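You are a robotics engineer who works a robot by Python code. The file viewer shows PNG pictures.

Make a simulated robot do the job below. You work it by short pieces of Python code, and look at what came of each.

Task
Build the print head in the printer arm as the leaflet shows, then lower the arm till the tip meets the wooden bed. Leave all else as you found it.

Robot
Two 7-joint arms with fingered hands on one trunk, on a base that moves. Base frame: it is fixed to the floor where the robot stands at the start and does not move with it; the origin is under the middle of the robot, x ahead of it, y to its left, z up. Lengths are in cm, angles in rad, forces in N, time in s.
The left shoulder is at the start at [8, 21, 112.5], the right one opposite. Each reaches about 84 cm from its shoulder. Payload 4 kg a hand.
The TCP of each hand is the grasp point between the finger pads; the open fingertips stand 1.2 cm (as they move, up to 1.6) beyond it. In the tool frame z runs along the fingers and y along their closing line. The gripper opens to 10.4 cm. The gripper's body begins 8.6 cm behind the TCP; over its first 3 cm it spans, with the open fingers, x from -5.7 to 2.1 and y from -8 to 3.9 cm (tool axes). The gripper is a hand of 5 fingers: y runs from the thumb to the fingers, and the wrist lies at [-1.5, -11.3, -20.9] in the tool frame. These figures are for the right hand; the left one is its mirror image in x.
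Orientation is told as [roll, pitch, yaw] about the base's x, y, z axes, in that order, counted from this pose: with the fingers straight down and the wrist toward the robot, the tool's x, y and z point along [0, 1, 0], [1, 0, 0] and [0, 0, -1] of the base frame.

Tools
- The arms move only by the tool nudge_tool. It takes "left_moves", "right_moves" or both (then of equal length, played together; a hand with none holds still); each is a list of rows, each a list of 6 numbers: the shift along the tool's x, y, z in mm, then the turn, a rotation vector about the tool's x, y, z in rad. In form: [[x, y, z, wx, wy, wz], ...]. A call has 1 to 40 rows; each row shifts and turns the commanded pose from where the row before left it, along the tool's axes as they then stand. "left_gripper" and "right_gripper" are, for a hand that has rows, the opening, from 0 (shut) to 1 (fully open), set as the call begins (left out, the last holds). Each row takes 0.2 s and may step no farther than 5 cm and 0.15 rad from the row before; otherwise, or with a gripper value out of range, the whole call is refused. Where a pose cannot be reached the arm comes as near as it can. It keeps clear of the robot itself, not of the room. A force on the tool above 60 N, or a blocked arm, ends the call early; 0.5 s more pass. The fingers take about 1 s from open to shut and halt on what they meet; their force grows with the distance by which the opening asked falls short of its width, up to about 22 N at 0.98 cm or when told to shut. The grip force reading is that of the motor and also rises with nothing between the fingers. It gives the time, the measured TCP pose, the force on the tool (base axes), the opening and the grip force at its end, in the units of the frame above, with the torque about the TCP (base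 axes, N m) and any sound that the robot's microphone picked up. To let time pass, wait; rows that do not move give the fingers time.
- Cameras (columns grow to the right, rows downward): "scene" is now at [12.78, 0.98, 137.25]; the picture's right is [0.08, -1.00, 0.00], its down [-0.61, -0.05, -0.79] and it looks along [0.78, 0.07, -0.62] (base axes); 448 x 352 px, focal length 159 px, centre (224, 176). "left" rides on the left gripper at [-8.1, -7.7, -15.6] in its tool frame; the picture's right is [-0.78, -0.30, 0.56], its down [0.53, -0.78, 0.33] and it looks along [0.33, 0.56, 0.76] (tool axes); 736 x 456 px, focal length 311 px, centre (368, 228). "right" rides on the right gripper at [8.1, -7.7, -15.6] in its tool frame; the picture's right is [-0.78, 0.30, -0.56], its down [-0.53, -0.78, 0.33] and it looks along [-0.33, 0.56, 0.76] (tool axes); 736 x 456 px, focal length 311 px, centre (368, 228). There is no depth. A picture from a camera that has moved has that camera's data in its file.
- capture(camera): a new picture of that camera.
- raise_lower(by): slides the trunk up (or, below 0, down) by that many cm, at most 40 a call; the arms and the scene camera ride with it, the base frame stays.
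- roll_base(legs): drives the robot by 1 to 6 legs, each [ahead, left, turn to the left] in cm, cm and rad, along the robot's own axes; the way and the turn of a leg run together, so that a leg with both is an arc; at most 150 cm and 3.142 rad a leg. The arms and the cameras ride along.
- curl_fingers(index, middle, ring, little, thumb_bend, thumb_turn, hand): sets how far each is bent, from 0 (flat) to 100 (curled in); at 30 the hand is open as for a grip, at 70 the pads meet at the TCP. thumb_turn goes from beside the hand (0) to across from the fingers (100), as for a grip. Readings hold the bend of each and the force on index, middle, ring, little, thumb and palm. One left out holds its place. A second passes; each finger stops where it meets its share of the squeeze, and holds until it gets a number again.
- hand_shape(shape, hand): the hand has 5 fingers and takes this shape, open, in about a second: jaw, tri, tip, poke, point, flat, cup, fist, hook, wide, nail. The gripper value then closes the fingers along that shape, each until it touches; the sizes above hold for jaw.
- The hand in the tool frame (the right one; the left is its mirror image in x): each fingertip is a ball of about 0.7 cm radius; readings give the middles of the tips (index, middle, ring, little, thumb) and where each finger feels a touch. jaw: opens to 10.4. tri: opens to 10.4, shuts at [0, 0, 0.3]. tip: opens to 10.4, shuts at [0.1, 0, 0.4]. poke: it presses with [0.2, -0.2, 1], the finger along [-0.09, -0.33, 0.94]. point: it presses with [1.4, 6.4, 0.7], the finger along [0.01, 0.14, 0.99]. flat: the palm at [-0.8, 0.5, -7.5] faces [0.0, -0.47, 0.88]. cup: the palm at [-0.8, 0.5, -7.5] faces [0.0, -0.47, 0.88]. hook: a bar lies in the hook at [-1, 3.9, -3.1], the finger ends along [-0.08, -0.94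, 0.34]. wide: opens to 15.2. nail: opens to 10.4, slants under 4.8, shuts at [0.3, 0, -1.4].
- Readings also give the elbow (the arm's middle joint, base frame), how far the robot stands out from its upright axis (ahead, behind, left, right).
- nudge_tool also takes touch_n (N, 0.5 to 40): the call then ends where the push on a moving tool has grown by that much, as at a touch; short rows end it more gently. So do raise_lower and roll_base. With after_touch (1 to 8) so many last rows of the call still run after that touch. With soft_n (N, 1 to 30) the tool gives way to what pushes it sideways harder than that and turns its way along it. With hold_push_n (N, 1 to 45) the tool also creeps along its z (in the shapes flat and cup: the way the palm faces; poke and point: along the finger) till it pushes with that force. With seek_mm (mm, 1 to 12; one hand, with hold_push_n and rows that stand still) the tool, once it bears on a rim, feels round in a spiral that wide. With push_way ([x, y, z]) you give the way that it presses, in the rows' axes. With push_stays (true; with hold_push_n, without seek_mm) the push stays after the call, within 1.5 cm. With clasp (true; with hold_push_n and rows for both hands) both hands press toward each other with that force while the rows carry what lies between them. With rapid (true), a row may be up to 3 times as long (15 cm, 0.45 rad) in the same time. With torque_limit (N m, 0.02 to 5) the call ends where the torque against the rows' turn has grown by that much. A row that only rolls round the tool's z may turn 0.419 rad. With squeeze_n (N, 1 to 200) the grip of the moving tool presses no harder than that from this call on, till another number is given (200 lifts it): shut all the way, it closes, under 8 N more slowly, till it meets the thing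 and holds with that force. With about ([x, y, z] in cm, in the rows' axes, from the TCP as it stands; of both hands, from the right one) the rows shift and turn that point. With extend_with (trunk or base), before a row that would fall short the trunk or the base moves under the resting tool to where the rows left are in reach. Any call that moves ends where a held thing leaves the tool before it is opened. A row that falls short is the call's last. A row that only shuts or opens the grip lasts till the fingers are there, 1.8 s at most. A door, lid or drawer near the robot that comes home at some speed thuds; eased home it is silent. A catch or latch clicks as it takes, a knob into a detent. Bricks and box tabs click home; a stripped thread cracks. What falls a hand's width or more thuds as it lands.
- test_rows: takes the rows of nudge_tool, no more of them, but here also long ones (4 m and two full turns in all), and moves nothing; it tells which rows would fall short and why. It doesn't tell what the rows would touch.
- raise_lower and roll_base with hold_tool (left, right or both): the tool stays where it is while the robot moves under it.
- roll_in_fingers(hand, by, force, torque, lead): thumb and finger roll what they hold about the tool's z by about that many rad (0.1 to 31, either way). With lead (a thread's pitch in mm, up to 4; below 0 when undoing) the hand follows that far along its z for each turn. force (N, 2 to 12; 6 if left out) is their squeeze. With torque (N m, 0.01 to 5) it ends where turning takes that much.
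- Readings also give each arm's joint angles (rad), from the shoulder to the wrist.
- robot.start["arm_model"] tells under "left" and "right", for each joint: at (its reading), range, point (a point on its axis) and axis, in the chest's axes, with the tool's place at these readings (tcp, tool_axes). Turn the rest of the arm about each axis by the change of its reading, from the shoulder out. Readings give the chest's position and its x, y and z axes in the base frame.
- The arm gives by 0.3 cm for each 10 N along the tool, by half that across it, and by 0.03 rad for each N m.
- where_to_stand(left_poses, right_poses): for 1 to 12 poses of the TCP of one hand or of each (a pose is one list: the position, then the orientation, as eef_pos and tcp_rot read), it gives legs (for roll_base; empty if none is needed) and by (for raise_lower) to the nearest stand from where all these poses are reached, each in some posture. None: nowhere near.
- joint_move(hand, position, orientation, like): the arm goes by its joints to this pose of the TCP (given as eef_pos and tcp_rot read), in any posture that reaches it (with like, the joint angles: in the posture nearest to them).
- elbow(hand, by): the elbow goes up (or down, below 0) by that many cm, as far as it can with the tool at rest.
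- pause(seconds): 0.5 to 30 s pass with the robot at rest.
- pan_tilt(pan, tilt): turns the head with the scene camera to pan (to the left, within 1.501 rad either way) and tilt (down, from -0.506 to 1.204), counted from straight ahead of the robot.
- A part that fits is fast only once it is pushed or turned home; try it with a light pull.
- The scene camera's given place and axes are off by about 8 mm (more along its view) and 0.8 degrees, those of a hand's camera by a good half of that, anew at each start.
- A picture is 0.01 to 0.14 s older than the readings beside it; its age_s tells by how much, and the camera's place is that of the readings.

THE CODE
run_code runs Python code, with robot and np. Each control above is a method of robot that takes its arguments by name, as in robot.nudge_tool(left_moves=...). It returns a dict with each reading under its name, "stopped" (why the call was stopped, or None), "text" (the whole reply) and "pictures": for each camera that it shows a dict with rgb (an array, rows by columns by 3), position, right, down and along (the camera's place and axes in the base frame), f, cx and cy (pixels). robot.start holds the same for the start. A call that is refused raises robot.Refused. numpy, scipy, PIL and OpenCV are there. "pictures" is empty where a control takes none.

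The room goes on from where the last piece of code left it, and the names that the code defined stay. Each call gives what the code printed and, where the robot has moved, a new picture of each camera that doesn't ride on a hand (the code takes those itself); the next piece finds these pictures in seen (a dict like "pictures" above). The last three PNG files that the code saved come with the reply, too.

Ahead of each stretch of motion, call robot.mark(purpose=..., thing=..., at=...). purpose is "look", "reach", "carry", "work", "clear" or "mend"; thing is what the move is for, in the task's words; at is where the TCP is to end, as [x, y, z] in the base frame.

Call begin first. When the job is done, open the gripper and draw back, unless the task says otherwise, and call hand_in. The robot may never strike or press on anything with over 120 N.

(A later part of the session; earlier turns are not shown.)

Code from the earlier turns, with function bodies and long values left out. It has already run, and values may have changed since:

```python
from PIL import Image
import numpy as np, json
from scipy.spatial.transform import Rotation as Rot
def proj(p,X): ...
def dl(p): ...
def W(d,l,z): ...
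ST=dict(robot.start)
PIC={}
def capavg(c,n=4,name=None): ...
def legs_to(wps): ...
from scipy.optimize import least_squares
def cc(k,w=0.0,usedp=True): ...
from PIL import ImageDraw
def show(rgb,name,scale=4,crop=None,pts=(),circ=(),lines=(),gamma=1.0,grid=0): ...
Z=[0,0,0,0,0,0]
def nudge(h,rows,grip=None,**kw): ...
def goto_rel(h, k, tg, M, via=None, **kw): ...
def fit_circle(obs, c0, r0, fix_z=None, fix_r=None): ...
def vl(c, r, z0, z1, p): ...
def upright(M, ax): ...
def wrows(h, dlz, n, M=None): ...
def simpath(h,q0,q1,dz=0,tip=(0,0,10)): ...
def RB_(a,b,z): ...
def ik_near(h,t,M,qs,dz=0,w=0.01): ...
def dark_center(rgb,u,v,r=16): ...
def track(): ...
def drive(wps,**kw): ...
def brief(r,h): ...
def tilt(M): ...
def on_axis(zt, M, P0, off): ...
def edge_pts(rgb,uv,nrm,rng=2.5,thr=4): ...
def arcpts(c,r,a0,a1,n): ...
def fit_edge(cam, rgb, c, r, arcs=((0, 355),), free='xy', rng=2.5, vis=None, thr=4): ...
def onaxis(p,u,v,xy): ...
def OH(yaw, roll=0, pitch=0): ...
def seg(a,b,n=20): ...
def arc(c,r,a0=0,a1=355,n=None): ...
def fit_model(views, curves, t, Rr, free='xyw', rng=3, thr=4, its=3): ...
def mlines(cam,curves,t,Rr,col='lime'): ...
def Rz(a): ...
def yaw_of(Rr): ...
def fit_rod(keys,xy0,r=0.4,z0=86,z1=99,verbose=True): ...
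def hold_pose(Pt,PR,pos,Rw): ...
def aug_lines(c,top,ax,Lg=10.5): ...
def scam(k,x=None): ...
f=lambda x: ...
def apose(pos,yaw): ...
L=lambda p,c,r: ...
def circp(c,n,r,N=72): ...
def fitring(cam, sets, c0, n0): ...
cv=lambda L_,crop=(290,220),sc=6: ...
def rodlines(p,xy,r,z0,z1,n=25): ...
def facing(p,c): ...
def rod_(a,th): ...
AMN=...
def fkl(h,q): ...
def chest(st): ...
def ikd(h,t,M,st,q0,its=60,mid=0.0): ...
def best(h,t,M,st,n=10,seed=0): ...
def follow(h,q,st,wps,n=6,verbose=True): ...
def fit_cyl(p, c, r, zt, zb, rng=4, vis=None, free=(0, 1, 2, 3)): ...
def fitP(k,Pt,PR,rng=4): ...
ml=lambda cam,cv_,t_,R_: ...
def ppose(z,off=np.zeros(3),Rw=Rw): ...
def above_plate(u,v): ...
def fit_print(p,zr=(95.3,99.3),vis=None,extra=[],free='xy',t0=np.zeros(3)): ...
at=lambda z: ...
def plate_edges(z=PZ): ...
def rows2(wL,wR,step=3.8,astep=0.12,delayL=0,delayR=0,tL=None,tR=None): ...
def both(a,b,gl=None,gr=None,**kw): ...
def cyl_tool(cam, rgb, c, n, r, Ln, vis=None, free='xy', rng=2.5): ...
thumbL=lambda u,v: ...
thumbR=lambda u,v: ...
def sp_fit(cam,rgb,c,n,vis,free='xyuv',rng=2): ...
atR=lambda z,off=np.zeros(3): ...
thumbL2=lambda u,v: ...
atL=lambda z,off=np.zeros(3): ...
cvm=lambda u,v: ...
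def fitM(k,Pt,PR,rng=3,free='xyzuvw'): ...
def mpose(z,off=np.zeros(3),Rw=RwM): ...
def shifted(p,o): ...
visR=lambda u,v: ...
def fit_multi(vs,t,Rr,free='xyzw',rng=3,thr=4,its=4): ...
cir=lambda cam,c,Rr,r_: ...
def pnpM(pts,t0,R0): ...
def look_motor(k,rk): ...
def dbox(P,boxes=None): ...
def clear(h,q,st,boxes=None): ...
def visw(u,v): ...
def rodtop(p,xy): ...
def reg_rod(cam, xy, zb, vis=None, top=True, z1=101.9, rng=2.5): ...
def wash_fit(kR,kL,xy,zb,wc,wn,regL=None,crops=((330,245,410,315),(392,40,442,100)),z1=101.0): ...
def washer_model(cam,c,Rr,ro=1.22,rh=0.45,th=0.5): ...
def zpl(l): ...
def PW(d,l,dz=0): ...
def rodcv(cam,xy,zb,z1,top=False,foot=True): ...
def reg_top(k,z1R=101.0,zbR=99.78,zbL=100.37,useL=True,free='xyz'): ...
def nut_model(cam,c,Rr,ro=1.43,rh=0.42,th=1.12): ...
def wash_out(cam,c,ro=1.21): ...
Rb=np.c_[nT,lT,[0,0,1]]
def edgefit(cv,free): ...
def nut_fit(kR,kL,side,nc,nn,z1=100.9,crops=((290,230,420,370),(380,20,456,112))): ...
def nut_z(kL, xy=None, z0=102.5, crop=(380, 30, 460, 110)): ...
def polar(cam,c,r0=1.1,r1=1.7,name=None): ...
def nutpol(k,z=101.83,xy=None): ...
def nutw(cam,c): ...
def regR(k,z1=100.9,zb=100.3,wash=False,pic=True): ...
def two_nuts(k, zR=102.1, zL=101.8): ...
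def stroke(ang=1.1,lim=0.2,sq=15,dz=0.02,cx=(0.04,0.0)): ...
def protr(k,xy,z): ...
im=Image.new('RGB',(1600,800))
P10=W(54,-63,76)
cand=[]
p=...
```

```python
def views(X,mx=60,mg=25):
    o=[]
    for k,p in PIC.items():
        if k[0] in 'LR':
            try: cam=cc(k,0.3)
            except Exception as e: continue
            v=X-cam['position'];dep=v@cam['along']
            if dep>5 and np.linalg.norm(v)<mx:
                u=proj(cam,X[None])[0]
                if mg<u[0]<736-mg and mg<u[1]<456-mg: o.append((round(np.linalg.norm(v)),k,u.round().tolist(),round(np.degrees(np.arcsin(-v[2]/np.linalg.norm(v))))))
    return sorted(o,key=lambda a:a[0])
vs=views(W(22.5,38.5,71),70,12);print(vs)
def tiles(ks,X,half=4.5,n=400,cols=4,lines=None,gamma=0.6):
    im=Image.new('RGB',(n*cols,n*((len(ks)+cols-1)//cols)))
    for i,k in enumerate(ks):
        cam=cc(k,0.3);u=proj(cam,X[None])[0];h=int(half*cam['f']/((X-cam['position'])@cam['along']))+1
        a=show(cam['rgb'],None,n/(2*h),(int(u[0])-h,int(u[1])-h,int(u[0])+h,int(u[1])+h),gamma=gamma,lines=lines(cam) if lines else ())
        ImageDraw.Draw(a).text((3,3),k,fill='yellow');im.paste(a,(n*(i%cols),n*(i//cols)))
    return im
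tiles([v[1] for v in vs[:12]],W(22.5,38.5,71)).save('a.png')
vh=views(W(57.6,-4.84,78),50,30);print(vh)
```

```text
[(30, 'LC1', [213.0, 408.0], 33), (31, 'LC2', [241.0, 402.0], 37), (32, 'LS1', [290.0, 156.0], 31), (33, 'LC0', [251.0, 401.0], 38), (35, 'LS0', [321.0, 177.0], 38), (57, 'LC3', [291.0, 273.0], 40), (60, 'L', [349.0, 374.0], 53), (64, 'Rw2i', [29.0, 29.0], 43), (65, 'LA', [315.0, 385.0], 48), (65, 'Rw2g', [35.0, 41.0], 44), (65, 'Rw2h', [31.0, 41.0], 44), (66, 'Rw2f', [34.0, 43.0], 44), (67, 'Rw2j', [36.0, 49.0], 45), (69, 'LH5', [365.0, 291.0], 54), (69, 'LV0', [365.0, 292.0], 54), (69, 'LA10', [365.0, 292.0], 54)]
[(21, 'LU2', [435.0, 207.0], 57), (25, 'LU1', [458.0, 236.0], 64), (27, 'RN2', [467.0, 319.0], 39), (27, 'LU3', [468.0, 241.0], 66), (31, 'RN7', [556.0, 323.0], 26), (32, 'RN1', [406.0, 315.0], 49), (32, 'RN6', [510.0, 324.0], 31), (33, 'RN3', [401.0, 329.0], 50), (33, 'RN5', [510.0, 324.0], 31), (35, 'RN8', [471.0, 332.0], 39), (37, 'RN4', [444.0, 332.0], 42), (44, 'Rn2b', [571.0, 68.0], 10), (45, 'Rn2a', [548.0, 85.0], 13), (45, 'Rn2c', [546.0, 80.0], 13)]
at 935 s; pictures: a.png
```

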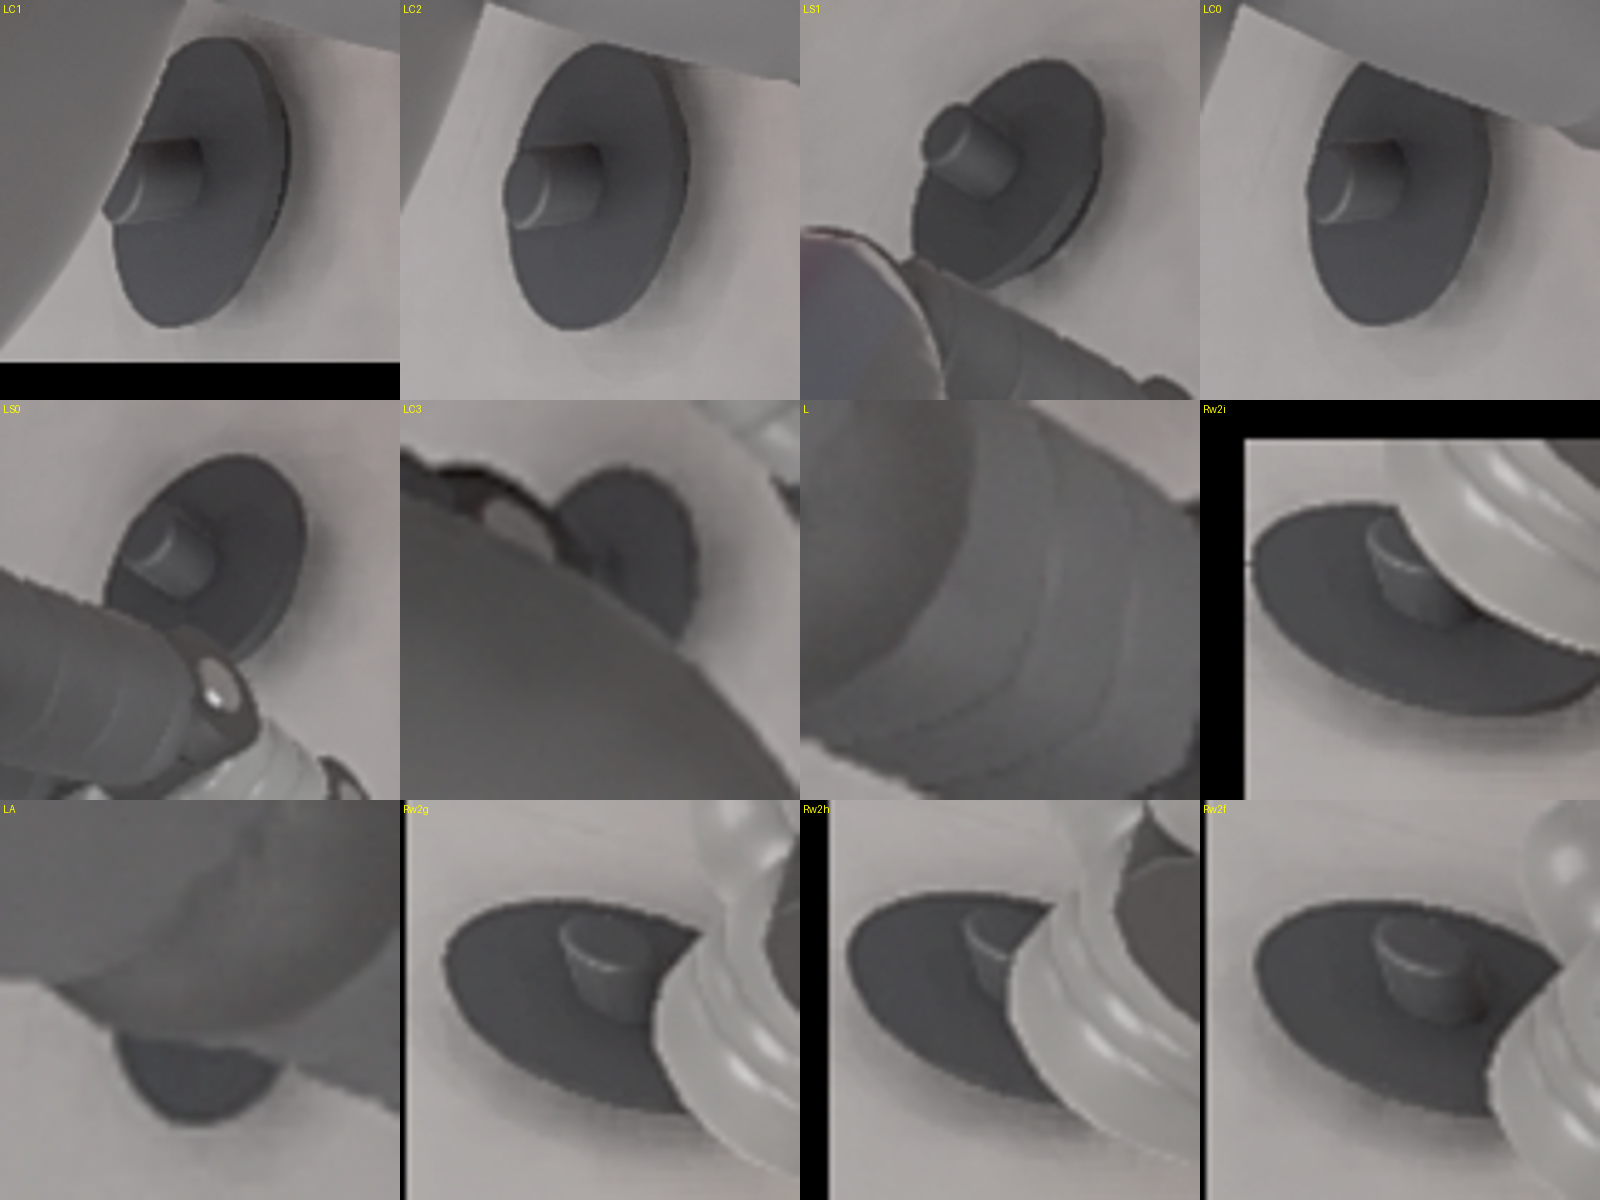

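```python
def lid_model(cam,c,R=2.85,th=0.3,rk=0.85,hk=1.6,Rr=np.eye(3)):
    pm=dict(position=Rr.T@(cam['position']-c));a0=facing(pm,np.zeros(3))
    return [arc([0,0,0],R,a0+92,a0+268,36),arc([0,0,-th],R,a0-85,a0+85,36),arc([0,0,hk],rk,a0+92,a0+268,14)]+rodlines(pm,np.zeros(3),rk,0.2,hk-0.15,8)
def fit_param(ks,model,x0,free,rng=3,its=4,cams=None):
    x=np.array(x0,float);cams=cams or [cc(k,0.3) for k in ks]
    for it in range(its):
        data=[]
        for cam in cams:
            cv=model(cam,x);X=np.vstack([c[0] for c in cv]);T=np.vstack([c[1] for c in cv])
            uv=proj(cam,X);d=proj(cam,X+0.01*T)-uv;d/=np.linalg.norm(d,axis=1,keepdims=True);N=np.c_[d[:,1],-d[:,0]]
            E,w=edge_pts(cam['rgb'],uv,N,rng if it<2 else 1.5,3);data.append((cam,E,N,w>0))
        def f(y):
            z=x.copy();z[free]=y
            return np.concatenate([((proj(cam,np.vstack([c[0] for c in model(cam,z)]))-E)*N).sum(1)[ok] for cam,E,N,ok in data])
        s=least_squares(f,x[free],loss='cauchy',f_scale=0.4);x[free]=s.x
    return x,round(float(np.median(np.abs(s.fun))),2),len(s.fun)
lm=lambda cam,x:[(a+W(*x[:3]),b) for a,b in lid_model(cam,W(*x[:3]),*x[3:])]
ks=['LC2','LC0','LC1','LS1','LS0','Rn1h','Rw2f','Ln2l']
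xl,e_,n_=fit_param(ks,lm,[22.5,38.5,71.1,2.85,0.3,0.85,1.6],[0,1,2,3,4,5,6],rng=4,its=6);print(xl.round(2),e_,n_)
tiles(ks,W(*xl[:3]),lines=lambda cam:ml(cam,lm(cam,xl),np.zeros(3),np.eye(3))).save('a.png')
tiles(['Rn2b','Rn2a','RN7','RN6','RN2','Rn1p','Rw1d','LU2'],W(57.6,-4.84,78),half=8,gamma=0.9).save('b.png')
```

```text
[22.79 38.46 71.23  3.17  0.07  0.52  1.93] 0.37 408
at 935 s; pictures: a.png, b.png
```

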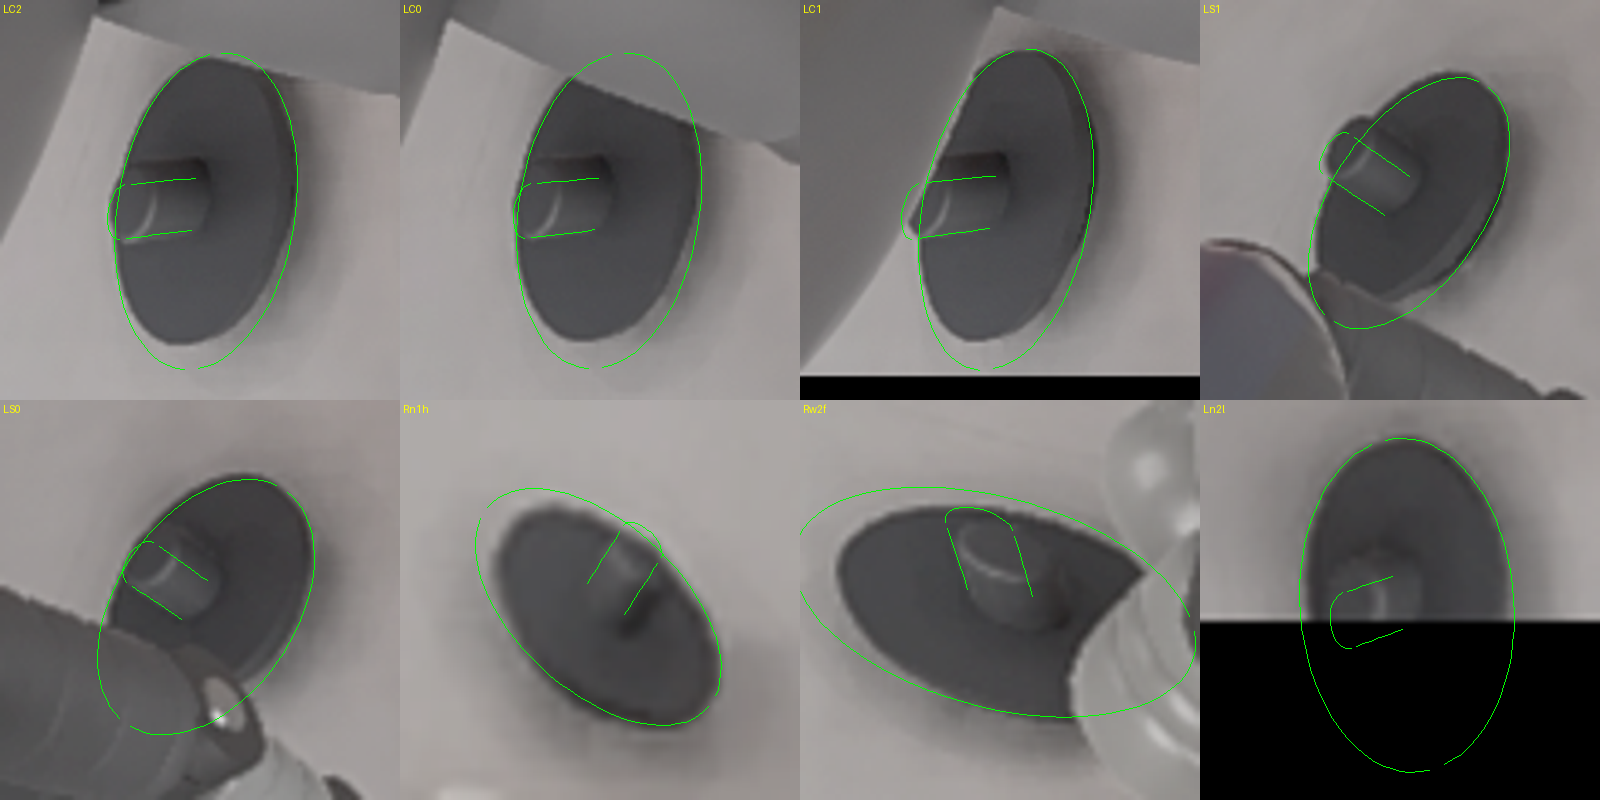

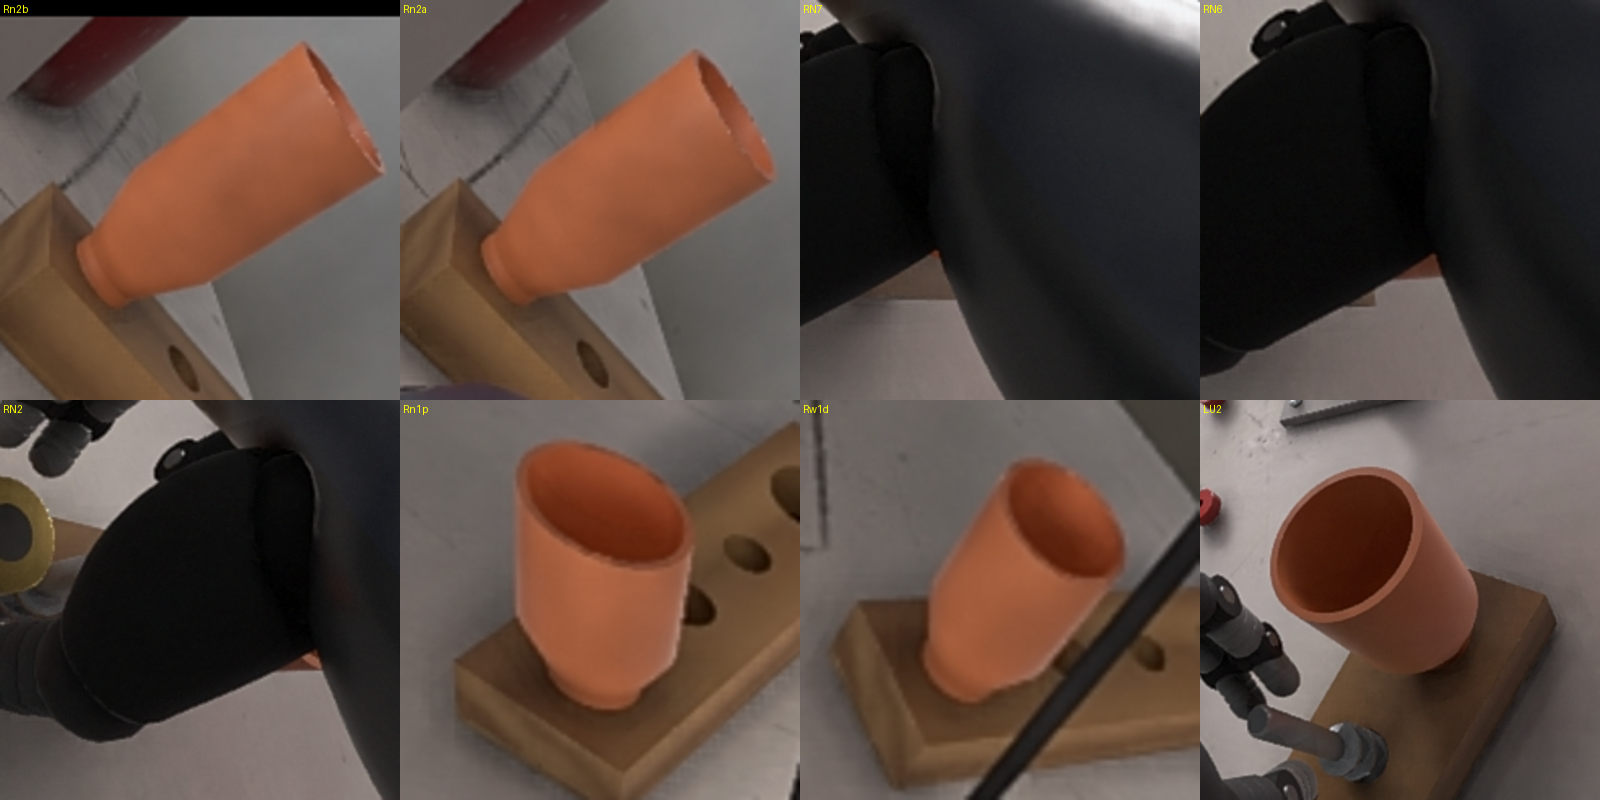

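```python
qL=np.array(ST['left_joint angles'])
def tryp(s_,t,hs,pitch=0,q0=None,h='left'):
    bst=None
    for hd in hs:
        q,e,mg,el=ikd(h,t,OH(hd,0,pitch),s_,qL if q0 is None else q0,mid=0.05)
        c_=min(clear(h,q,s_).values())
        sc=(min(mg,0.5) if e<0.1 else -e)-max(0,3-c_)*0.2
        if bst is None or sc>bst[0]: bst=(round(sc,2),hd,round(mg,2),round(float(c_),1))
    return bst
print(Rot.from_matrix(OH(0,0,0.2)).apply([0,0,1])@Rb, Rot.from_matrix(OH(0,0,-0.2)).apply([0,0,1])@Rb)
import time;t0=time.time()
for bl in (-14,-7,0):
  for bh in (-0.6,-0.8,-1.0):
    for cz in (110,115):
        s_=(-30.3,bl,bh,cz)
        o=[tryp(s_,W(21.95,29.06,71.3),(0,0.4,0.8)),tryp(s_,W(20.52,-15.6,105),(-0.8,-0.4,0)),tryp(s_,W(57.6,-4.84,81),(-0.3,0,0.3)),tryp(s_,W(20.52,-27.07,103),(-0.9,-0.5,-0.2)),tryp(s_,W(22.9,38.2,72.5),(0.2,0.6,1.0))]
        print(bl,bh,cz,o)
print(time.time()-t0)
```

```text
[-0.2   0.   -0.98] [ 0.2  -0.   -0.98]
-14 -0.6 110 [(0.18, 0, 0.18, 17.9), (0.35, -0.8, 0.35, 8.9), (0.22, 0, 0.22, 4.8), (0.32, -0.9, 0.32, 7.0), (0.22, 0.6, 0.22, 20.7)]
-14 -0.6 115 [(0.14, 0, 0.14, 17.9), (0.44, -0.8, 0.44, 8.9), (0.01, 0, 0.01, 4.3), (0.4, -0.9, 0.4, 7.0), (0.19, 0.2, 0.19, 23.4)]
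-14 -0.8 110 [(0.2, 0.8, 0.2, 11.3), (0.16, -0.4, 0.16, 8.8), (0.5, 0, 0.5, 5.1), (0.35, -0.9, 0.35, 7.0), (0.18, 1.0, 0.18, 16.0)]
-14 -0.8 115 [(0.19, 0.8, 0.19, 11.3), (0.22, 0, 0.22, 9.0), (0.39, 0, 0.39, 4.9), (0.43, -0.9, 0.43, 7.0), (0.19, 1.0, 0.19, 16.0)]
-14 -1.0 110 [(0.14, 0.8, 0.14, 11.3), (0.03, -0.8, 0.03, 8.9), (0.46, -0.3, 0.46, 4.7), (0.23, -0.5, 0.23, 7.8), (0.07, 1.0, 0.07, 10.3)]
-14 -1.0 115 [(0.14, 0.8, 0.14, 11.3), (0.02, -0.8, 0.02, 8.9), (0.48, 0, 0.48, 4.8), (0.26, -0.2, 0.26, 8.7), (0.06, 1.0, 0.06, 10.6)]
-7 -0.6 110 [(0.13, 0, 0.13, 17.9), (0.28, -0.8, 0.28, 8.9), (0.08, 0, 0.08, 5.0), (0.29, -0.9, 0.29, 7.0), (0.19, 0.2, 0.19, 23.4)]
-7 -0.6 115 [(0.02, 0.8, 0.02, 11.3), (0.37, -0.8, 0.37, 8.9), (np.float64(-0.5), 0, 0.0, 4.8), (0.37, -0.9, 0.37, 7.0), (0.17, 0.2, 0.17, 23.4)]
-7 -0.8 110 [(0.19, 0.8, 0.19, 11.3), (0.33, -0.8, 0.33, 8.9), (0.47, 0, 0.47, 5.4), (0.3, -0.9, 0.3, 7.0), (0.2, 1.0, 0.2, 20.2)]
-7 -0.8 115 [(0.17, 0.4, 0.17, 13.8), (0.35, -0.8, 0.35, 8.9), (0.37, 0, 0.37, 5.3), (0.38, -0.9, 0.38, 7.0), (0.2, 1.0, 0.2, 20.2)]
-7 -1.0 110 [(0.18, 0.8, 0.18, 11.3), (0.12, 0, 0.12, 9.0), (0.5, -0.3, 0.54, 4.7), (0.33, -0.9, 0.33, 7.0), (0.13, 1.0, 0.13, 14.5)]
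-7 -1.0 115 [(0.15, 0.8, 0.15, 11.3), (0.2, 0, 0.2, 9.0), (0.5, 0, 0.54, 5.4), (0.42, -0.9, 0.42, 7.0), (0.14, 1.0, 0.14, 14.6)]
0 -0.6 110 [(0.04, 0.8, 0.04, 11.3), (0.24, -0.8, 0.24, 8.9), (np.float64(-0.91), 0, 0.0, 5.0), (0.28, -0.9, 0.28, 7.0), (0.16, 0.2, 0.16, 23.4)]
0 -0.6 115 [(0.04, 0.8, 0.04, 11.3), (0.32, -0.8, 0.32, 8.9), (np.float64(-1.59), 0, 0.0, 4.3), (0.36, -0.9, 0.36, 7.0), (0.01, 1.0, 0.01, 20.2)]
0 -0.8 110 [(0.17, 0.4, 0.17, 13.8), (0.26, -0.8, 0.26, 8.9), (0.35, 0, 0.35, 5.4), (0.28, -0.9, 0.28, 7.0), (0.21, 1.0, 0.21, 20.2)]
0 -0.8 115 [(0.14, 0, 0.14, 17.9), (0.34, -0.8, 0.34, 8.9), (0.21, 0, 0.21, 5.4), (0.36, -0.9, 0.36, 7.0), (0.18, 0.6, 0.18, 20.7)]
0 -1.0 110 [(0.14, 0.8, 0.14, 11.3), (0.28, -0.8, 0.28, 8.9), (0.5, -0.3, 0.52, 4.7), (0.29, -0.9, 0.29, 7.0), (0.17, 1.0, 0.17, 19.7)]
0 -1.0 115 [(0.19, 0.8, 0.19, 11.3), (0.26, -0.8, 0.26, 8.9), (0.48, 0, 0.48, 5.4), (0.37, -0.9, 0.37, 7.0), (0.15, 1.0, 0.15, 20.2)]
2.6008594036102295
at 935 s; pictures: none, as the robot has not moved
```

```python
print(AMN['left']['lo'],AMN['left']['hi'],qL)
def follow2(h,q,st,wps,n=8,mid=0.12,verbose=True):
    c,C=chest(st);a,Bm,_,_=fkl(h,q);t=c+C@a;M=C@Bm;out=[]
    for t1,M1 in wps:
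        rv=Rot.from_matrix(M.T@M1).as_rotvec();es=0;wm=9;wc_=99
        for s in np.linspace(0,1,n+1)[1:]:
            q,e,mg,el=ikd(h,t+(t1-t)*s,M@Rot.from_rotvec(rv*s).as_matrix(),st,q,mid=mid);es=max(es,e);wm=min(wm,mg);wc_=min(wc_,min(clear(h,q,st).values()))
        t,M=t1,M1;out.append((es,wm,wc_))
        if verbose: print(dl(t).round(0),'err',round(es,2),'mg',round(wm,2),'clr',wc_,q.round(2),el.round(0))
    return q,out
def plan(hA=0.5,hB=-0.5,hC=0,hD=-0.6,hE=0.7):
    return [(W(15,27,90),OH(hA)),(W(21.95,29.06,71.3),OH(hA)),(W(21,24,95),OH(hA)),(W(20.5,-15.6,108),OH(hB)),(W(20.5,-15.6,104.5),OH(hB)),(W(35,-5,108),OH(hC)),(W(57.6,-4.84,92),OH(hC)),(W(57.6,-4.84,81),OH(hC)),(W(55,-4,100),OH(hC)),(W(30,-10,116),OH(-0.3)),(W(20.5,-27,114),OH(hD)),(W(20.5,-27,102.5),OH(hD)),(W(20,-10,112),OH(-0.3)),(W(22,30,95),OH(hE)),(W(22.9,38.2,72.5),OH(hE)),(W(22,30,95),OH(hE)),(W(20,-10,112),OH(-0.3)),(W(20.5,-27,106),OH(hD))]
for s_ in ((-30.3,-14,-0.7,113),(-30.3,-9,-0.75,113)):
    print(s_);q,o=follow2('left',qL,s_,plan())
```

```text
[-1.87 -1.15 -2.57  0.03 -2.86 -2.01 -3.  ] [1.87 2.16 2.57 2.57 2.86 2.01 3.  ] [ 1.15  1.57 -1.23  1.28  1.85 -1.37 -0.62]
(-30.3, -14, -0.7, 113)
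[15. 27. 90.] err 0.01 mg 0.0 clr 7.0 [ 1.52  0.53  0.26  1.96  0.22 -1.92 -0.45] [-1.  7. 86.]
[22. 29. 71.] err 0.0 mg 0.17 clr 13.0 [ 1.03  0.37  0.75  1.49  0.11 -1.23 -0.63] [-1. -1. 85.]
[21. 24. 95.] err 0.0 mg 0.07 clr 2.5 [ 0.85  0.94  0.86  1.91 -0.41 -1.93 -0.75] [12. -1. 94.]
[ 20. -16. 108.] err 0.0 mg 0.08 clr -4.2 [-0.67  1.88  1.05  2.04 -1.48 -1.67 -1.21] [ -7. -32. 121.]
[ 20. -16. 104.] err 0.0 mg 0.28 clr 8.3 [-0.67  1.83  1.15  2.11 -1.39 -1.61 -1.26] [ -7. -32. 120.]
[ 35.  -5. 108.] err 0.0 mg 0.34 clr 8.8 [-0.14  1.76  1.16  1.64 -1.32 -1.52 -0.8 ] [  7. -26. 118.]
[58. -5. 92.] err 0.0 mg 0.45 clr -1.2 [ 0.47  1.47  1.19  0.49 -1.03 -1.03 -0.26] [ 18. -12. 109.]
[58. -5. 81.] err 0.0 mg 0.33 clr -3.4 [ 0.53  1.29  1.06  0.36 -0.88 -0.84 -0.2 ] [ 17.  -9. 104.]
[ 55.  -4. 100.] err 0.0 mg 0.42 clr -3.9 [ 0.43  1.52  0.96  0.68 -0.85 -1.28 -0.3 ] [ 17. -13. 110.]
[ 30. -10. 116.] err 0.0 mg 0.22 clr -0.5 [-0.25  1.95  1.01  1.6  -1.42 -1.76 -0.97] [  4. -27. 123.]
[ 20. -27. 114.] err 0.0 mg 0.21 clr 17.8 [-0.84  1.89  0.97  1.74 -1.5  -1.67 -0.85] [-12. -32. 121.]
[ 20. -27. 102.] err 0.0 mg 0.3 clr 7.0 [-0.9   1.69  1.23  1.96 -1.28 -1.48 -0.96] [-14. -33. 116.]
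[ 20. -10. 112.] err 0.0 mg 0.19 clr 7.6 [-0.57  1.97  0.9   2.01 -1.63 -1.71 -1.16] [ -4. -30. 124.]
[22. 30. 95.] err 0.0 mg 0.21 clr 5.0 [ 0.69  1.57  1.47  1.74 -1.03 -1.34 -1.07] [ 19.  -5. 113.]
[23. 38. 72.] err 0.0 mg 0.67 clr 1.2 [ 0.99  0.99  1.51  1.22 -0.47 -1.03 -1.02] [14.  2. 97.]
[22. 30. 95.] err 0.0 mg 0.53 clr -0.5 [ 0.72  1.4   1.32  1.74 -0.9  -1.48 -0.97] [ 19.  -4. 108.]
[ 20. -10. 112.] err 0.0 mg 0.21 clr 1.5 [-0.56  1.96  0.9   2.01 -1.62 -1.73 -1.16] [ -4. -30. 123.]
[ 20. -27. 106.] err 0.0 mg 0.23 clr 10.3 [-0.89  1.75  1.14  1.91 -1.37 -1.53 -0.93] [-13. -33. 118.]
(-30.3, -9, -0.75, 113)
[15. 27. 90.] err 0.02 mg 0.0 clr 7.6 [ 1.56  0.45  0.19  2.1   0.23 -1.95 -0.36] [-2.  9. 85.]
[22. 29. 71.] err 0.0 mg 0.15 clr 13.0 [ 0.99  0.23  0.71  1.62  0.14 -1.22 -0.49] [-5.  1. 84.]
[21. 24. 95.] err 0.0 mg 0.03 clr 4.1 [ 0.8   0.88  0.84  2.03 -0.42 -1.98 -0.69] [12.  1. 93.]
[ 20. -16. 108.] err 0.0 mg 0.11 clr -3.8 [-0.74  1.84  1.04  2.02 -1.47 -1.62 -1.06] [-10. -28. 120.]
[ 20. -16. 104.] err 0.0 mg 0.33 clr 8.3 [-0.76  1.78  1.14  2.08 -1.39 -1.55 -1.1 ] [-10. -29. 118.]
[ 35.  -5. 108.] err 0.0 mg 0.38 clr 8.8 [-0.2   1.74  1.14  1.65 -1.36 -1.49 -0.7 ] [  5. -24. 117.]
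[58. -5. 92.] err 0.0 mg 0.47 clr -1.0 [ 0.43  1.46  1.18  0.53 -1.06 -1.04 -0.19] [ 17. -10. 109.]
[58. -5. 81.] err 0.0 mg 0.37 clr -2.8 [ 0.49  1.27  1.06  0.41 -0.92 -0.84 -0.13] [ 17.  -8. 103.]
[ 55.  -4. 100.] err 0.0 mg 0.46 clr -2.8 [ 0.39  1.51  0.96  0.72 -0.89 -1.28 -0.24] [ 17. -11. 110.]
[ 30. -10. 116.] err 0.0 mg 0.24 clr -0.4 [-0.31  1.92  0.99  1.6  -1.44 -1.73 -0.87] [  2. -25. 122.]
[ 20. -27. 114.] err 0.0 mg 0.24 clr 17.8 [-0.85  1.86  0.98  1.67 -1.49 -1.64 -0.72] [-13. -28. 120.]
[ 20. -27. 102.] err 0.0 mg 0.33 clr 7.0 [-0.92  1.64  1.22  1.89 -1.28 -1.44 -0.81] [-15. -29. 115.]
[ 20. -10. 112.] err 0.0 mg 0.24 clr 7.6 [-0.66  1.92  0.89  2.01 -1.65 -1.66 -1.01] [ -8. -27. 122.]
[22. 30. 95.] err 0.0 mg 0.25 clr 4.9 [ 0.6   1.57  1.46  1.87 -1.05 -1.34 -1.06] [ 19.  -5. 113.]
[23. 38. 72.] err 0.0 mg 0.67 clr 1.1 [ 0.88  0.95  1.58  1.38 -0.42 -1.06 -1.02] [14.  2. 96.]
[22. 30. 95.] err 0.0 mg 0.53 clr -0.6 [ 0.63  1.41  1.34  1.87 -0.94 -1.48 -0.97] [ 19.  -4. 108.]
[ 20. -10. 112.] err 0.0 mg 0.25 clr 1.6 [-0.65  1.91  0.88  2.01 -1.63 -1.68 -1.01] [ -7. -28. 122.]
[ 20. -27. 106.] err 0.0 mg 0.28 clr 10.3 [-0.9   1.71  1.14  1.83 -1.36 -1.5  -0.79] [-15. -29. 117.]
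at 935 s; pictures: none, as the robot has not moved
```

```python
def planA(hA=0.3,hB=-0.5,hD=-0.6,hE=0.45):
    return [(W(22,27,90),OH(hA-0.2)),(W(21.95,29.06,71.3),OH(hA)),(W(21,24,95),OH(hA-0.1)),(W(20.5,-8,109),OH(hB)),(W(20.5,-15.6,108),OH(hB)),(W(20.5,-15.6,104.5),OH(hB)),(W(20.5,-15.6,109),OH(hB)),(W(22,30,95),OH(hE-0.1)),(W(22.9,38.2,72.5),OH(hE)),(W(22,30,95),OH(hE-0.1)),(W(20,-10,112),OH(-0.3)),(W(20.5,-27,110),OH(hD)),(W(20.5,-27,106),OH(hD)),(W(22,-5,112),OH(-0.2)),(W(28,1,92),OH(0)),(W(28,1,80),OH(0))]
for s_ in ((-30.3,-14,0.0,116),(-30.3,-14,-0.2,116),(-30.3,-10,-0.1,116)):
    print(s_);q,o=follow2('left',qL,s_,planA(),mid=0.05)
```

```text
(-30.3, -14, 0.0, 116)
[22. 27. 90.] err 0.0 mg 0.52 clr 23.8 [ 1.35  1.25 -1.44  1.58  1.05 -1.09  0.33] [-18.  35. 106.]
[22. 29. 71.] err 0.0 mg 0.51 clr 14.8 [ 1.33  0.81 -1.51  1.28  0.58 -0.81  0.41] [-19.  28.  95.]
[21. 24. 95.] err 0.0 mg 0.52 clr 14.8 [ 1.25  1.15 -1.19  1.72  0.88 -1.41  0.47] [-16.  33. 103.]
[ 20.  -8. 109.] err 0.0 mg 0.52 clr 15.1 [ 0.56  1.64 -1.12  1.66  1.33 -1.47  0.58] [  2.  24. 117.]
[ 20. -16. 108.] err 0.0 mg 0.49 clr 11.7 [ 0.34  1.68 -1.21  1.58  1.25 -1.45  0.72] [  5.  19. 119.]
[ 20. -16. 104.] err 0.0 mg 0.5 clr 8.3 [ 0.36  1.6  -1.26  1.62  1.18 -1.4   0.74] [  5.  19. 116.]
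[ 20. -16. 109.] err 0.0 mg 0.48 clr 8.9 [ 0.33  1.69 -1.18  1.56  1.26 -1.47  0.71] [  5.  18. 119.]
[22. 30. 95.] err 0.0 mg 0.52 clr 12.5 [ 1.32  1.35 -1.35  1.58  1.   -1.24  0.58] [-17.  36. 109.]
[23. 38. 72.] err 0.0 mg 0.52 clr 21.0 [ 1.27  0.93 -1.42  1.06  0.73 -0.76  0.36] [-17.  30.  98.]
[22. 30. 95.] err 0.0 mg 0.54 clr 21.0 [ 1.27  1.19 -1.18  1.58  0.87 -1.37  0.48] [-16.  34. 104.]
[ 20. -10. 112.] err 0.0 mg 0.39 clr 16.8 [ 0.46  1.77 -1.13  1.63  1.3  -1.58  0.85] [  3.  22. 121.]
[ 20. -27. 110.] err 0.0 mg 0.39 clr 14.0 [-0.02  1.72 -1.22  1.27  1.2  -1.45  0.67] [  7.   8. 120.]
[ 20. -27. 106.] err 0.0 mg 0.46 clr 10.3 [-0.    1.62 -1.23  1.33  1.12 -1.42  0.7 ] [  7.   9. 117.]
[ 22.  -5. 112.] err 0.0 mg 0.41 clr 10.4 [ 0.57  1.74 -1.11  1.61  1.28 -1.59  0.81] [  2.  24. 120.]
[28.  1. 92.] err 0.0 mg 0.46 clr 3.2 [ 0.67  1.37 -1.48  1.57  0.86 -1.25  0.94] [ -1.  27. 110.]
[28.  1. 80.] err 0.0 mg 0.78 clr -1.8 [ 0.68  1.07 -1.58  1.45  0.58 -1.08  0.93] [ -3.  25. 102.]
(-30.3, -14, -0.2, 116)
[22. 27. 90.] err 0.0 mg 0.18 clr 22.9 [ 1.69  1.16 -1.38  1.68  1.04 -1.15  0.22] [-18.  32. 104.]
[22. 29. 71.] err 0.0 mg 0.15 clr 14.8 [ 1.69  0.64 -1.37  1.38  0.54 -0.89  0.14] [-19.  23.  92.]
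[21. 24. 95.] err 0.0 mg 0.18 clr 14.8 [ 1.41  0.86 -0.85  1.82  0.69 -1.64  0.19] [-12.  26.  95.]
[ 20.  -8. 109.] err 0.0 mg 0.28 clr 15.1 [ 0.84  1.58 -1.03  1.83  1.32 -1.58  0.62] [  5.  24. 115.]
[ 20. -16. 108.] err 0.0 mg 0.46 clr 11.7 [ 0.64  1.69 -1.19  1.75  1.29 -1.48  0.81] [  8.  19. 119.]
[ 20. -16. 104.] err 0.0 mg 0.48 clr 8.3 [ 0.66  1.63 -1.26  1.8   1.22 -1.42  0.84] [  7.  20. 117.]
[ 20. -16. 109.] err 0.0 mg 0.45 clr 8.9 [ 0.64  1.71 -1.17  1.74  1.31 -1.49  0.8 ] [  8.  19. 120.]
[22. 30. 95.] err 0.0 mg 0.21 clr 12.5 [ 1.66  1.29 -1.31  1.68  1.   -1.28  0.5 ] [-17.  34. 107.]
[23. 38. 72.] err 0.0 mg 0.19 clr 21.0 [ 1.6   0.8  -1.27  1.14  0.67 -0.84  0.16] [-17.  26.  95.]
[22. 30. 95.] err 0.0 mg 0.25 clr 21.0 [ 1.45  0.93 -0.86  1.68  0.68 -1.57  0.23] [-13.  28.  97.]
[ 20. -10. 112.] err 0.0 mg 0.24 clr 16.8 [ 0.74  1.74 -1.05  1.79  1.32 -1.66  0.91] [  6.  22. 120.]
[ 20. -27. 110.] err 0.0 mg 0.38 clr 14.0 [ 0.27  1.74 -1.22  1.47  1.25 -1.49  0.79] [ 11.   9. 121.]
[ 20. -27. 106.] err 0.0 mg 0.44 clr 10.3 [ 0.28  1.65 -1.26  1.53  1.16 -1.45  0.82] [ 11.   9. 118.]
[ 22.  -5. 112.] err 0.0 mg 0.4 clr 10.4 [ 0.89  1.77 -1.08  1.77  1.36 -1.61  0.88] [  3.  25. 121.]
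[28.  1. 92.] err 0.0 mg 0.44 clr 3.2 [ 1.01  1.38 -1.53  1.75  0.86 -1.26  0.99] [  0.  28. 110.]
[28.  1. 80.] err 0.0 mg 0.76 clr -1.8 [ 1.03  1.07 -1.67  1.62  0.54 -1.1   0.97] [ -2.  26. 102.]
(-30.3, -10, -0.1, 116)
[22. 27. 90.] err 0.0 mg 0.39 clr 23.8 [ 1.48  1.22 -1.46  1.72  0.98 -1.13  0.44] [-17.  38. 106.]
[22. 29. 71.] err 0.0 mg 0.35 clr 14.8 [ 1.51  0.78 -1.61  1.42  0.48 -0.85  0.52] [-19.  31.  95.]
[21. 24. 95.] err 0.0 mg 0.35 clr 14.8 [ 1.36  1.13 -1.21  1.85  0.84 -1.47  0.56] [-14.  36. 103.]
[ 20.  -8. 109.] err 0.0 mg 0.48 clr 15.1 [ 0.59  1.67 -1.14  1.7   1.31 -1.49  0.69] [  5.  26. 118.]
[ 20. -16. 108.] err 0.0 mg 0.47 clr 11.7 [ 0.36  1.7  -1.23  1.59  1.23 -1.47  0.82] [  8.  19. 119.]
[ 20. -16. 104.] err 0.0 mg 0.48 clr 8.3 [ 0.37  1.62 -1.28  1.63  1.16 -1.43  0.85] [  8.  20. 117.]
[ 20. -16. 109.] err 0.0 mg 0.46 clr 8.9 [ 0.35  1.71 -1.2   1.58  1.24 -1.5   0.81] [  8.  19. 119.]
[22. 30. 95.] err 0.0 mg 0.41 clr 12.5 [ 1.45  1.36 -1.39  1.73  0.98 -1.27  0.7 ] [-16.  39. 109.]
[23. 38. 72.] err 0.0 mg 0.36 clr 21.0 [ 1.47  0.91 -1.53  1.23  0.63 -0.8   0.5 ] [-18.  33.  98.]
[22. 30. 95.] err 0.0 mg 0.37 clr 21.0 [ 1.4   1.17 -1.21  1.73  0.84 -1.43  0.58] [-15.  37. 104.]
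[ 20. -10. 112.] err 0.0 mg 0.36 clr 16.8 [ 0.48  1.8  -1.15  1.65  1.3  -1.6   0.95] [  6.  23. 122.]
[ 20. -27. 110.] err 0.0 mg 0.36 clr 14.0 [-0.01  1.73 -1.24  1.25  1.18 -1.46  0.74] [  9.   9. 120.]
[ 20. -27. 106.] err 0.0 mg 0.45 clr 10.3 [ 0.    1.63 -1.25  1.31  1.09 -1.43  0.77] [  9.   9. 117.]
[ 22.  -5. 112.] err 0.0 mg 0.38 clr 10.4 [ 0.59  1.77 -1.12  1.66  1.28 -1.63  0.93] [  5.  26. 121.]
[28.  1. 92.] err 0.0 mg 0.43 clr 3.2 [ 0.72  1.4  -1.52  1.64  0.85 -1.29  1.07] [  2.  29. 111.]
[28.  1. 80.] err 0.0 mg 0.74 clr -1.8 [ 0.73  1.09 -1.63  1.51  0.54 -1.13  1.06] [ -0.  27. 102.]
at 935 s; pictures: none, as the robot has not moved
```

```python
def planH(hC=-0.2,hD=-0.6,pit=0):
    return [(W(32,-3,110),OH(-0.3,0,pit)),(W(52,-3,100),OH(hC,0,pit)),(W(57.6,-4.84,90),OH(hC,0,pit)),(W(57.6,-4.84,81),OH(hC,0,pit)),(W(57.6,-4.84,86),OH(hC,0,pit)),(W(50,-2,102),OH(hC,0,pit)),(W(32,-4,116),OH(-0.4,0,pit)),(W(25,-22,116),OH(hD,0,pit)),(W(20.5,-27,110),OH(hD,0,pit)),(W(20.5,-27,102.5),OH(hD,0,pit))]
for bl,bh,pit in ((-12,-0.7,0),(-12,-0.8,0),(-9,-0.8,0),(-12,-0.6,-0.12)):
    q,_=follow2('left',qL,(-30.3,bl,0,116),planA()[:7],mid=0.05,verbose=False)
    for b in np.linspace(0,bh,8): q,e,mg,el=ikd('left',W(20.5,-15.6,109),OH(-0.5),(-30.3,bl,b,116),q,mid=0.05)
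    print(bl,bh,pit,q.round(2),round(mg,2),el.round(0));follow2('left',q,(-30.3,bl,bh,116),planH(pit=pit),mid=0.05)
```

```text
-12 -0.7 0 [ 1.36  1.66 -1.01  2.06  1.41 -1.62  0.88] 0.38 [ 12.  19. 118.]
[ 32.  -3. 110.] err 0.0 mg 0.31 clr 12.9 [ 1.56  1.57 -1.    1.73  1.33 -1.58  0.49] [  7.  23. 115.]
[ 52.  -3. 100.] err 0.0 mg 0.35 clr 9.3 [ 1.13  1.46 -1.12  0.89  1.08 -1.21  0.19] [ 15.  13. 112.]
[58. -5. 90.] err 0.0 mg 0.37 clr 5.0 [ 0.87  1.38 -1.05  0.4   1.04 -0.94 -0.03] [ 18.   6. 109.]
[58. -5. 81.] err 0.01 mg 0.13 clr 5.2 [ 0.77  1.28 -0.96  0.17  1.04 -0.74 -0.19] [ 17.   3. 106.]
[58. -5. 86.] err 0.01 mg 0.16 clr 5.2 [ 0.84  1.31 -0.96  0.34  0.97 -0.87 -0.08] [ 17.   5. 107.]
[ 50.  -2. 102.] err 0.0 mg 0.45 clr 3.6 [ 1.15  1.4  -0.93  1.    0.93 -1.35  0.17] [ 15.  13. 110.]
[ 32.  -4. 116.] err 0.0 mg 0.28 clr 13.0 [ 1.45  1.63 -0.82  1.59  1.37 -1.73  0.37] [ 10.  20. 117.]
[ 25. -22. 116.] err 0.0 mg 0.29 clr 19.4 [ 1.1   1.83 -0.99  1.68  1.47 -1.63  0.72] [ 15.  12. 123.]
[ 20. -27. 110.] err 0.0 mg 0.34 clr 14.1 [ 0.97  1.78 -1.14  1.85  1.35 -1.57  0.98] [ 17.   9. 121.]
[ 20. -27. 102.] err 0.0 mg 0.4 clr 7.0 [ 1.    1.64 -1.32  1.95  1.17 -1.46  1.05] [ 17.  10. 118.]
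-12 -0.8 0 [ 1.53  1.63 -0.95  2.11  1.44 -1.66  0.85] 0.34 [ 11.  18. 117.]
[ 32.  -3. 110.] err 0.0 mg 0.18 clr 12.9 [ 1.68  1.49 -0.91  1.76  1.29 -1.66  0.43] [  8.  21. 112.]
[ 52.  -3. 100.] err 0.0 mg 0.22 clr 9.3 [ 1.27  1.41 -1.02  0.95  1.   -1.27  0.15] [ 15.  12. 110.]
[58. -5. 90.] err 0.0 mg 0.48 clr 5.0 [ 1.04  1.33 -0.97  0.51  0.95 -0.99 -0.03] [ 18.   6. 108.]
[58. -5. 81.] err 0.0 mg 0.3 clr 5.2 [ 0.97  1.22 -0.91  0.33  0.94 -0.79 -0.15] [ 17.   3. 105.]
[58. -5. 86.] err 0.0 mg 0.32 clr 5.2 [ 1.01  1.26 -0.89  0.46  0.88 -0.92 -0.08] [ 17.   4. 106.]
[ 50.  -2. 102.] err 0.0 mg 0.55 clr 3.6 [ 1.28  1.34 -0.83  1.05  0.86 -1.41  0.11] [ 15.  12. 108.]
[ 32.  -4. 116.] err 0.0 mg 0.2 clr 13.0 [ 1.56  1.58 -0.74  1.61  1.34 -1.81  0.33] [ 11.  19. 115.]
[ 25. -22. 116.] err 0.0 mg 0.22 clr 19.4 [ 1.26  1.8  -0.94  1.74  1.49 -1.66  0.71] [ 16.  12. 122.]
[ 20. -27. 110.] err 0.0 mg 0.36 clr 14.1 [ 1.14  1.77 -1.11  1.92  1.38 -1.59  0.98] [ 17.   9. 121.]
[ 20. -27. 102.] err 0.0 mg 0.41 clr 7.0 [ 1.17  1.63 -1.3   2.03  1.18 -1.47  1.05] [ 17.  10. 117.]
-9 -0.8 0 [ 1.41  1.67 -1.    2.08  1.41 -1.65  0.94] 0.35 [ 14.  19. 118.]
[ 32.  -3. 110.] err 0.0 mg 0.23 clr 12.9 [ 1.64  1.55 -0.97  1.77  1.3  -1.63  0.53] [  9.  23. 114.]
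[ 52.  -3. 100.] err 0.0 mg 0.27 clr 9.3 [ 1.24  1.44 -1.09  0.96  1.02 -1.25  0.23] [ 16.  14. 111.]
[58. -5. 90.] err 0.0 mg 0.48 clr 5.0 [ 1.    1.34 -1.04  0.52  0.97 -0.98  0.04] [ 18.   8. 108.]
[58. -5. 81.] err 0.0 mg 0.3 clr 5.2 [ 0.92  1.23 -0.98  0.33  0.95 -0.78 -0.06] [ 18.   5. 105.]
[58. -5. 86.] err 0.0 mg 0.32 clr 5.2 [ 0.97  1.27 -0.95  0.46  0.89 -0.91  0.  ] [ 18.   6. 106.]
[ 50.  -2. 102.] err 0.0 mg 0.55 clr 3.6 [ 1.24  1.36 -0.89  1.07  0.88 -1.4   0.19] [ 16.  14. 109.]
[ 32.  -4. 116.] err 0.0 mg 0.23 clr 13.0 [ 1.52  1.62 -0.79  1.63  1.35 -1.77  0.41] [ 12.  21. 116.]
[ 25. -22. 116.] err 0.0 mg 0.25 clr 19.4 [ 1.17  1.83 -0.99  1.7   1.46 -1.65  0.76] [ 17.  12. 123.]
[ 20. -27. 110.] err 0.0 mg 0.34 clr 14.1 [ 1.03  1.79 -1.15  1.85  1.34 -1.59  1.02] [ 18.   9. 122.]
[ 20. -27. 102.] err 0.0 mg 0.39 clr 7.0 [ 1.06  1.65 -1.33  1.96  1.16 -1.47  1.1 ] [ 19.   9. 118.]
-12 -0.6 -0.12 [ 1.19  1.69 -1.05  2.01  1.38 -1.6   0.9 ] 0.41 [ 12.  19. 119.]
[ 32.  -3. 110.] err 0.0 mg 0.4 clr 12.9 [ 1.46  1.54 -1.03  1.8   1.24 -1.47  0.55] [  6.  25. 114.]
[ 52.  -3. 100.] err 0.0 mg 0.44 clr 8.2 [ 1.05  1.42 -1.13  0.98  0.99 -1.1   0.26] [ 14.  15. 111.]
[58. -5. 90.] err 0.0 mg 0.48 clr 3.1 [ 0.8   1.32 -1.06  0.52  0.97 -0.83  0.06] [ 16.   8. 108.]
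[58. -5. 81.] err 0.0 mg 0.27 clr 3.5 [ 0.7   1.21 -0.99  0.3   0.98 -0.63 -0.08] [ 15.   5. 105.]
[58. -5. 86.] err 0.0 mg 0.29 clr 3.5 [ 0.76  1.25 -0.98  0.45  0.9  -0.76  0.01] [ 15.   7. 106.]
[ 50.  -2. 102.] err 0.0 mg 0.55 clr 1.9 [ 1.06  1.34 -0.93  1.09  0.86 -1.25  0.23] [ 13.  15. 108.]
[ 32.  -4. 116.] err 0.0 mg 0.36 clr 12.1 [ 1.33  1.57 -0.8   1.66  1.28 -1.65  0.4 ] [  9.  22. 115.]
[ 25. -22. 116.] err 0.0 mg 0.37 clr 18.6 [ 0.98  1.78 -0.99  1.74  1.34 -1.55  0.75] [ 15.  13. 121.]
[ 20. -27. 110.] err 0.0 mg 0.39 clr 13.3 [ 0.85  1.73 -1.16  1.89  1.19 -1.52  1.02] [ 16.  10. 120.]
[ 20. -27. 102.] err 0.0 mg 0.45 clr 6.3 [ 0.87  1.58 -1.34  1.98  1.   -1.42  1.1 ] [ 16.  11. 116.]
at 935 s; pictures: none, as the robot has not moved
```

```python
CAP=W(21.95,29.06,71.53)
robot.mark(purpose='reach',thing='white cap',at=[float(x) for x in CAP])
print(legs_to([(-30.6,-11,0.0)]))
r=drive([(-30.6,-11,0.0)]);brief(r,'left');brief(r,'right')
pl=capavg('left',4,'Lc0');cam=cc('Lc0',0.3)
show(pl['rgb'],'a.png',2,None,gamma=0.8,lines=[L(cam,CAP,1.3),L(cam,W(22.9,38.2,71.3),2.85)])
```

```text
[[11.188864040198327, 29.543347048809984, -0.7182075033411626]]
base stop: None [-30.623, -10.81, -0.008] [60.0, 27.0, 55.3, 29.7] t 937.8 
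left stop:  | dlz [ 23.52  24.26 104.6 ] rot [-0.002, -0.003, -0.767] F [0.0, 1.1, 0.5] M [0.0, 0.03, -0.02] open 4.24 grip 0.0 t 937.8
right stop:  | dlz [ 21.2  -29.13 106.87] rot [-0.002, 0.002, -1.096] F [0.4, 0.8, -0.6] M [0.01, -0.01, -0.01] open 4.12 grip 0.1 t 937.8
at 938 s; pictures: scene, a.png
```

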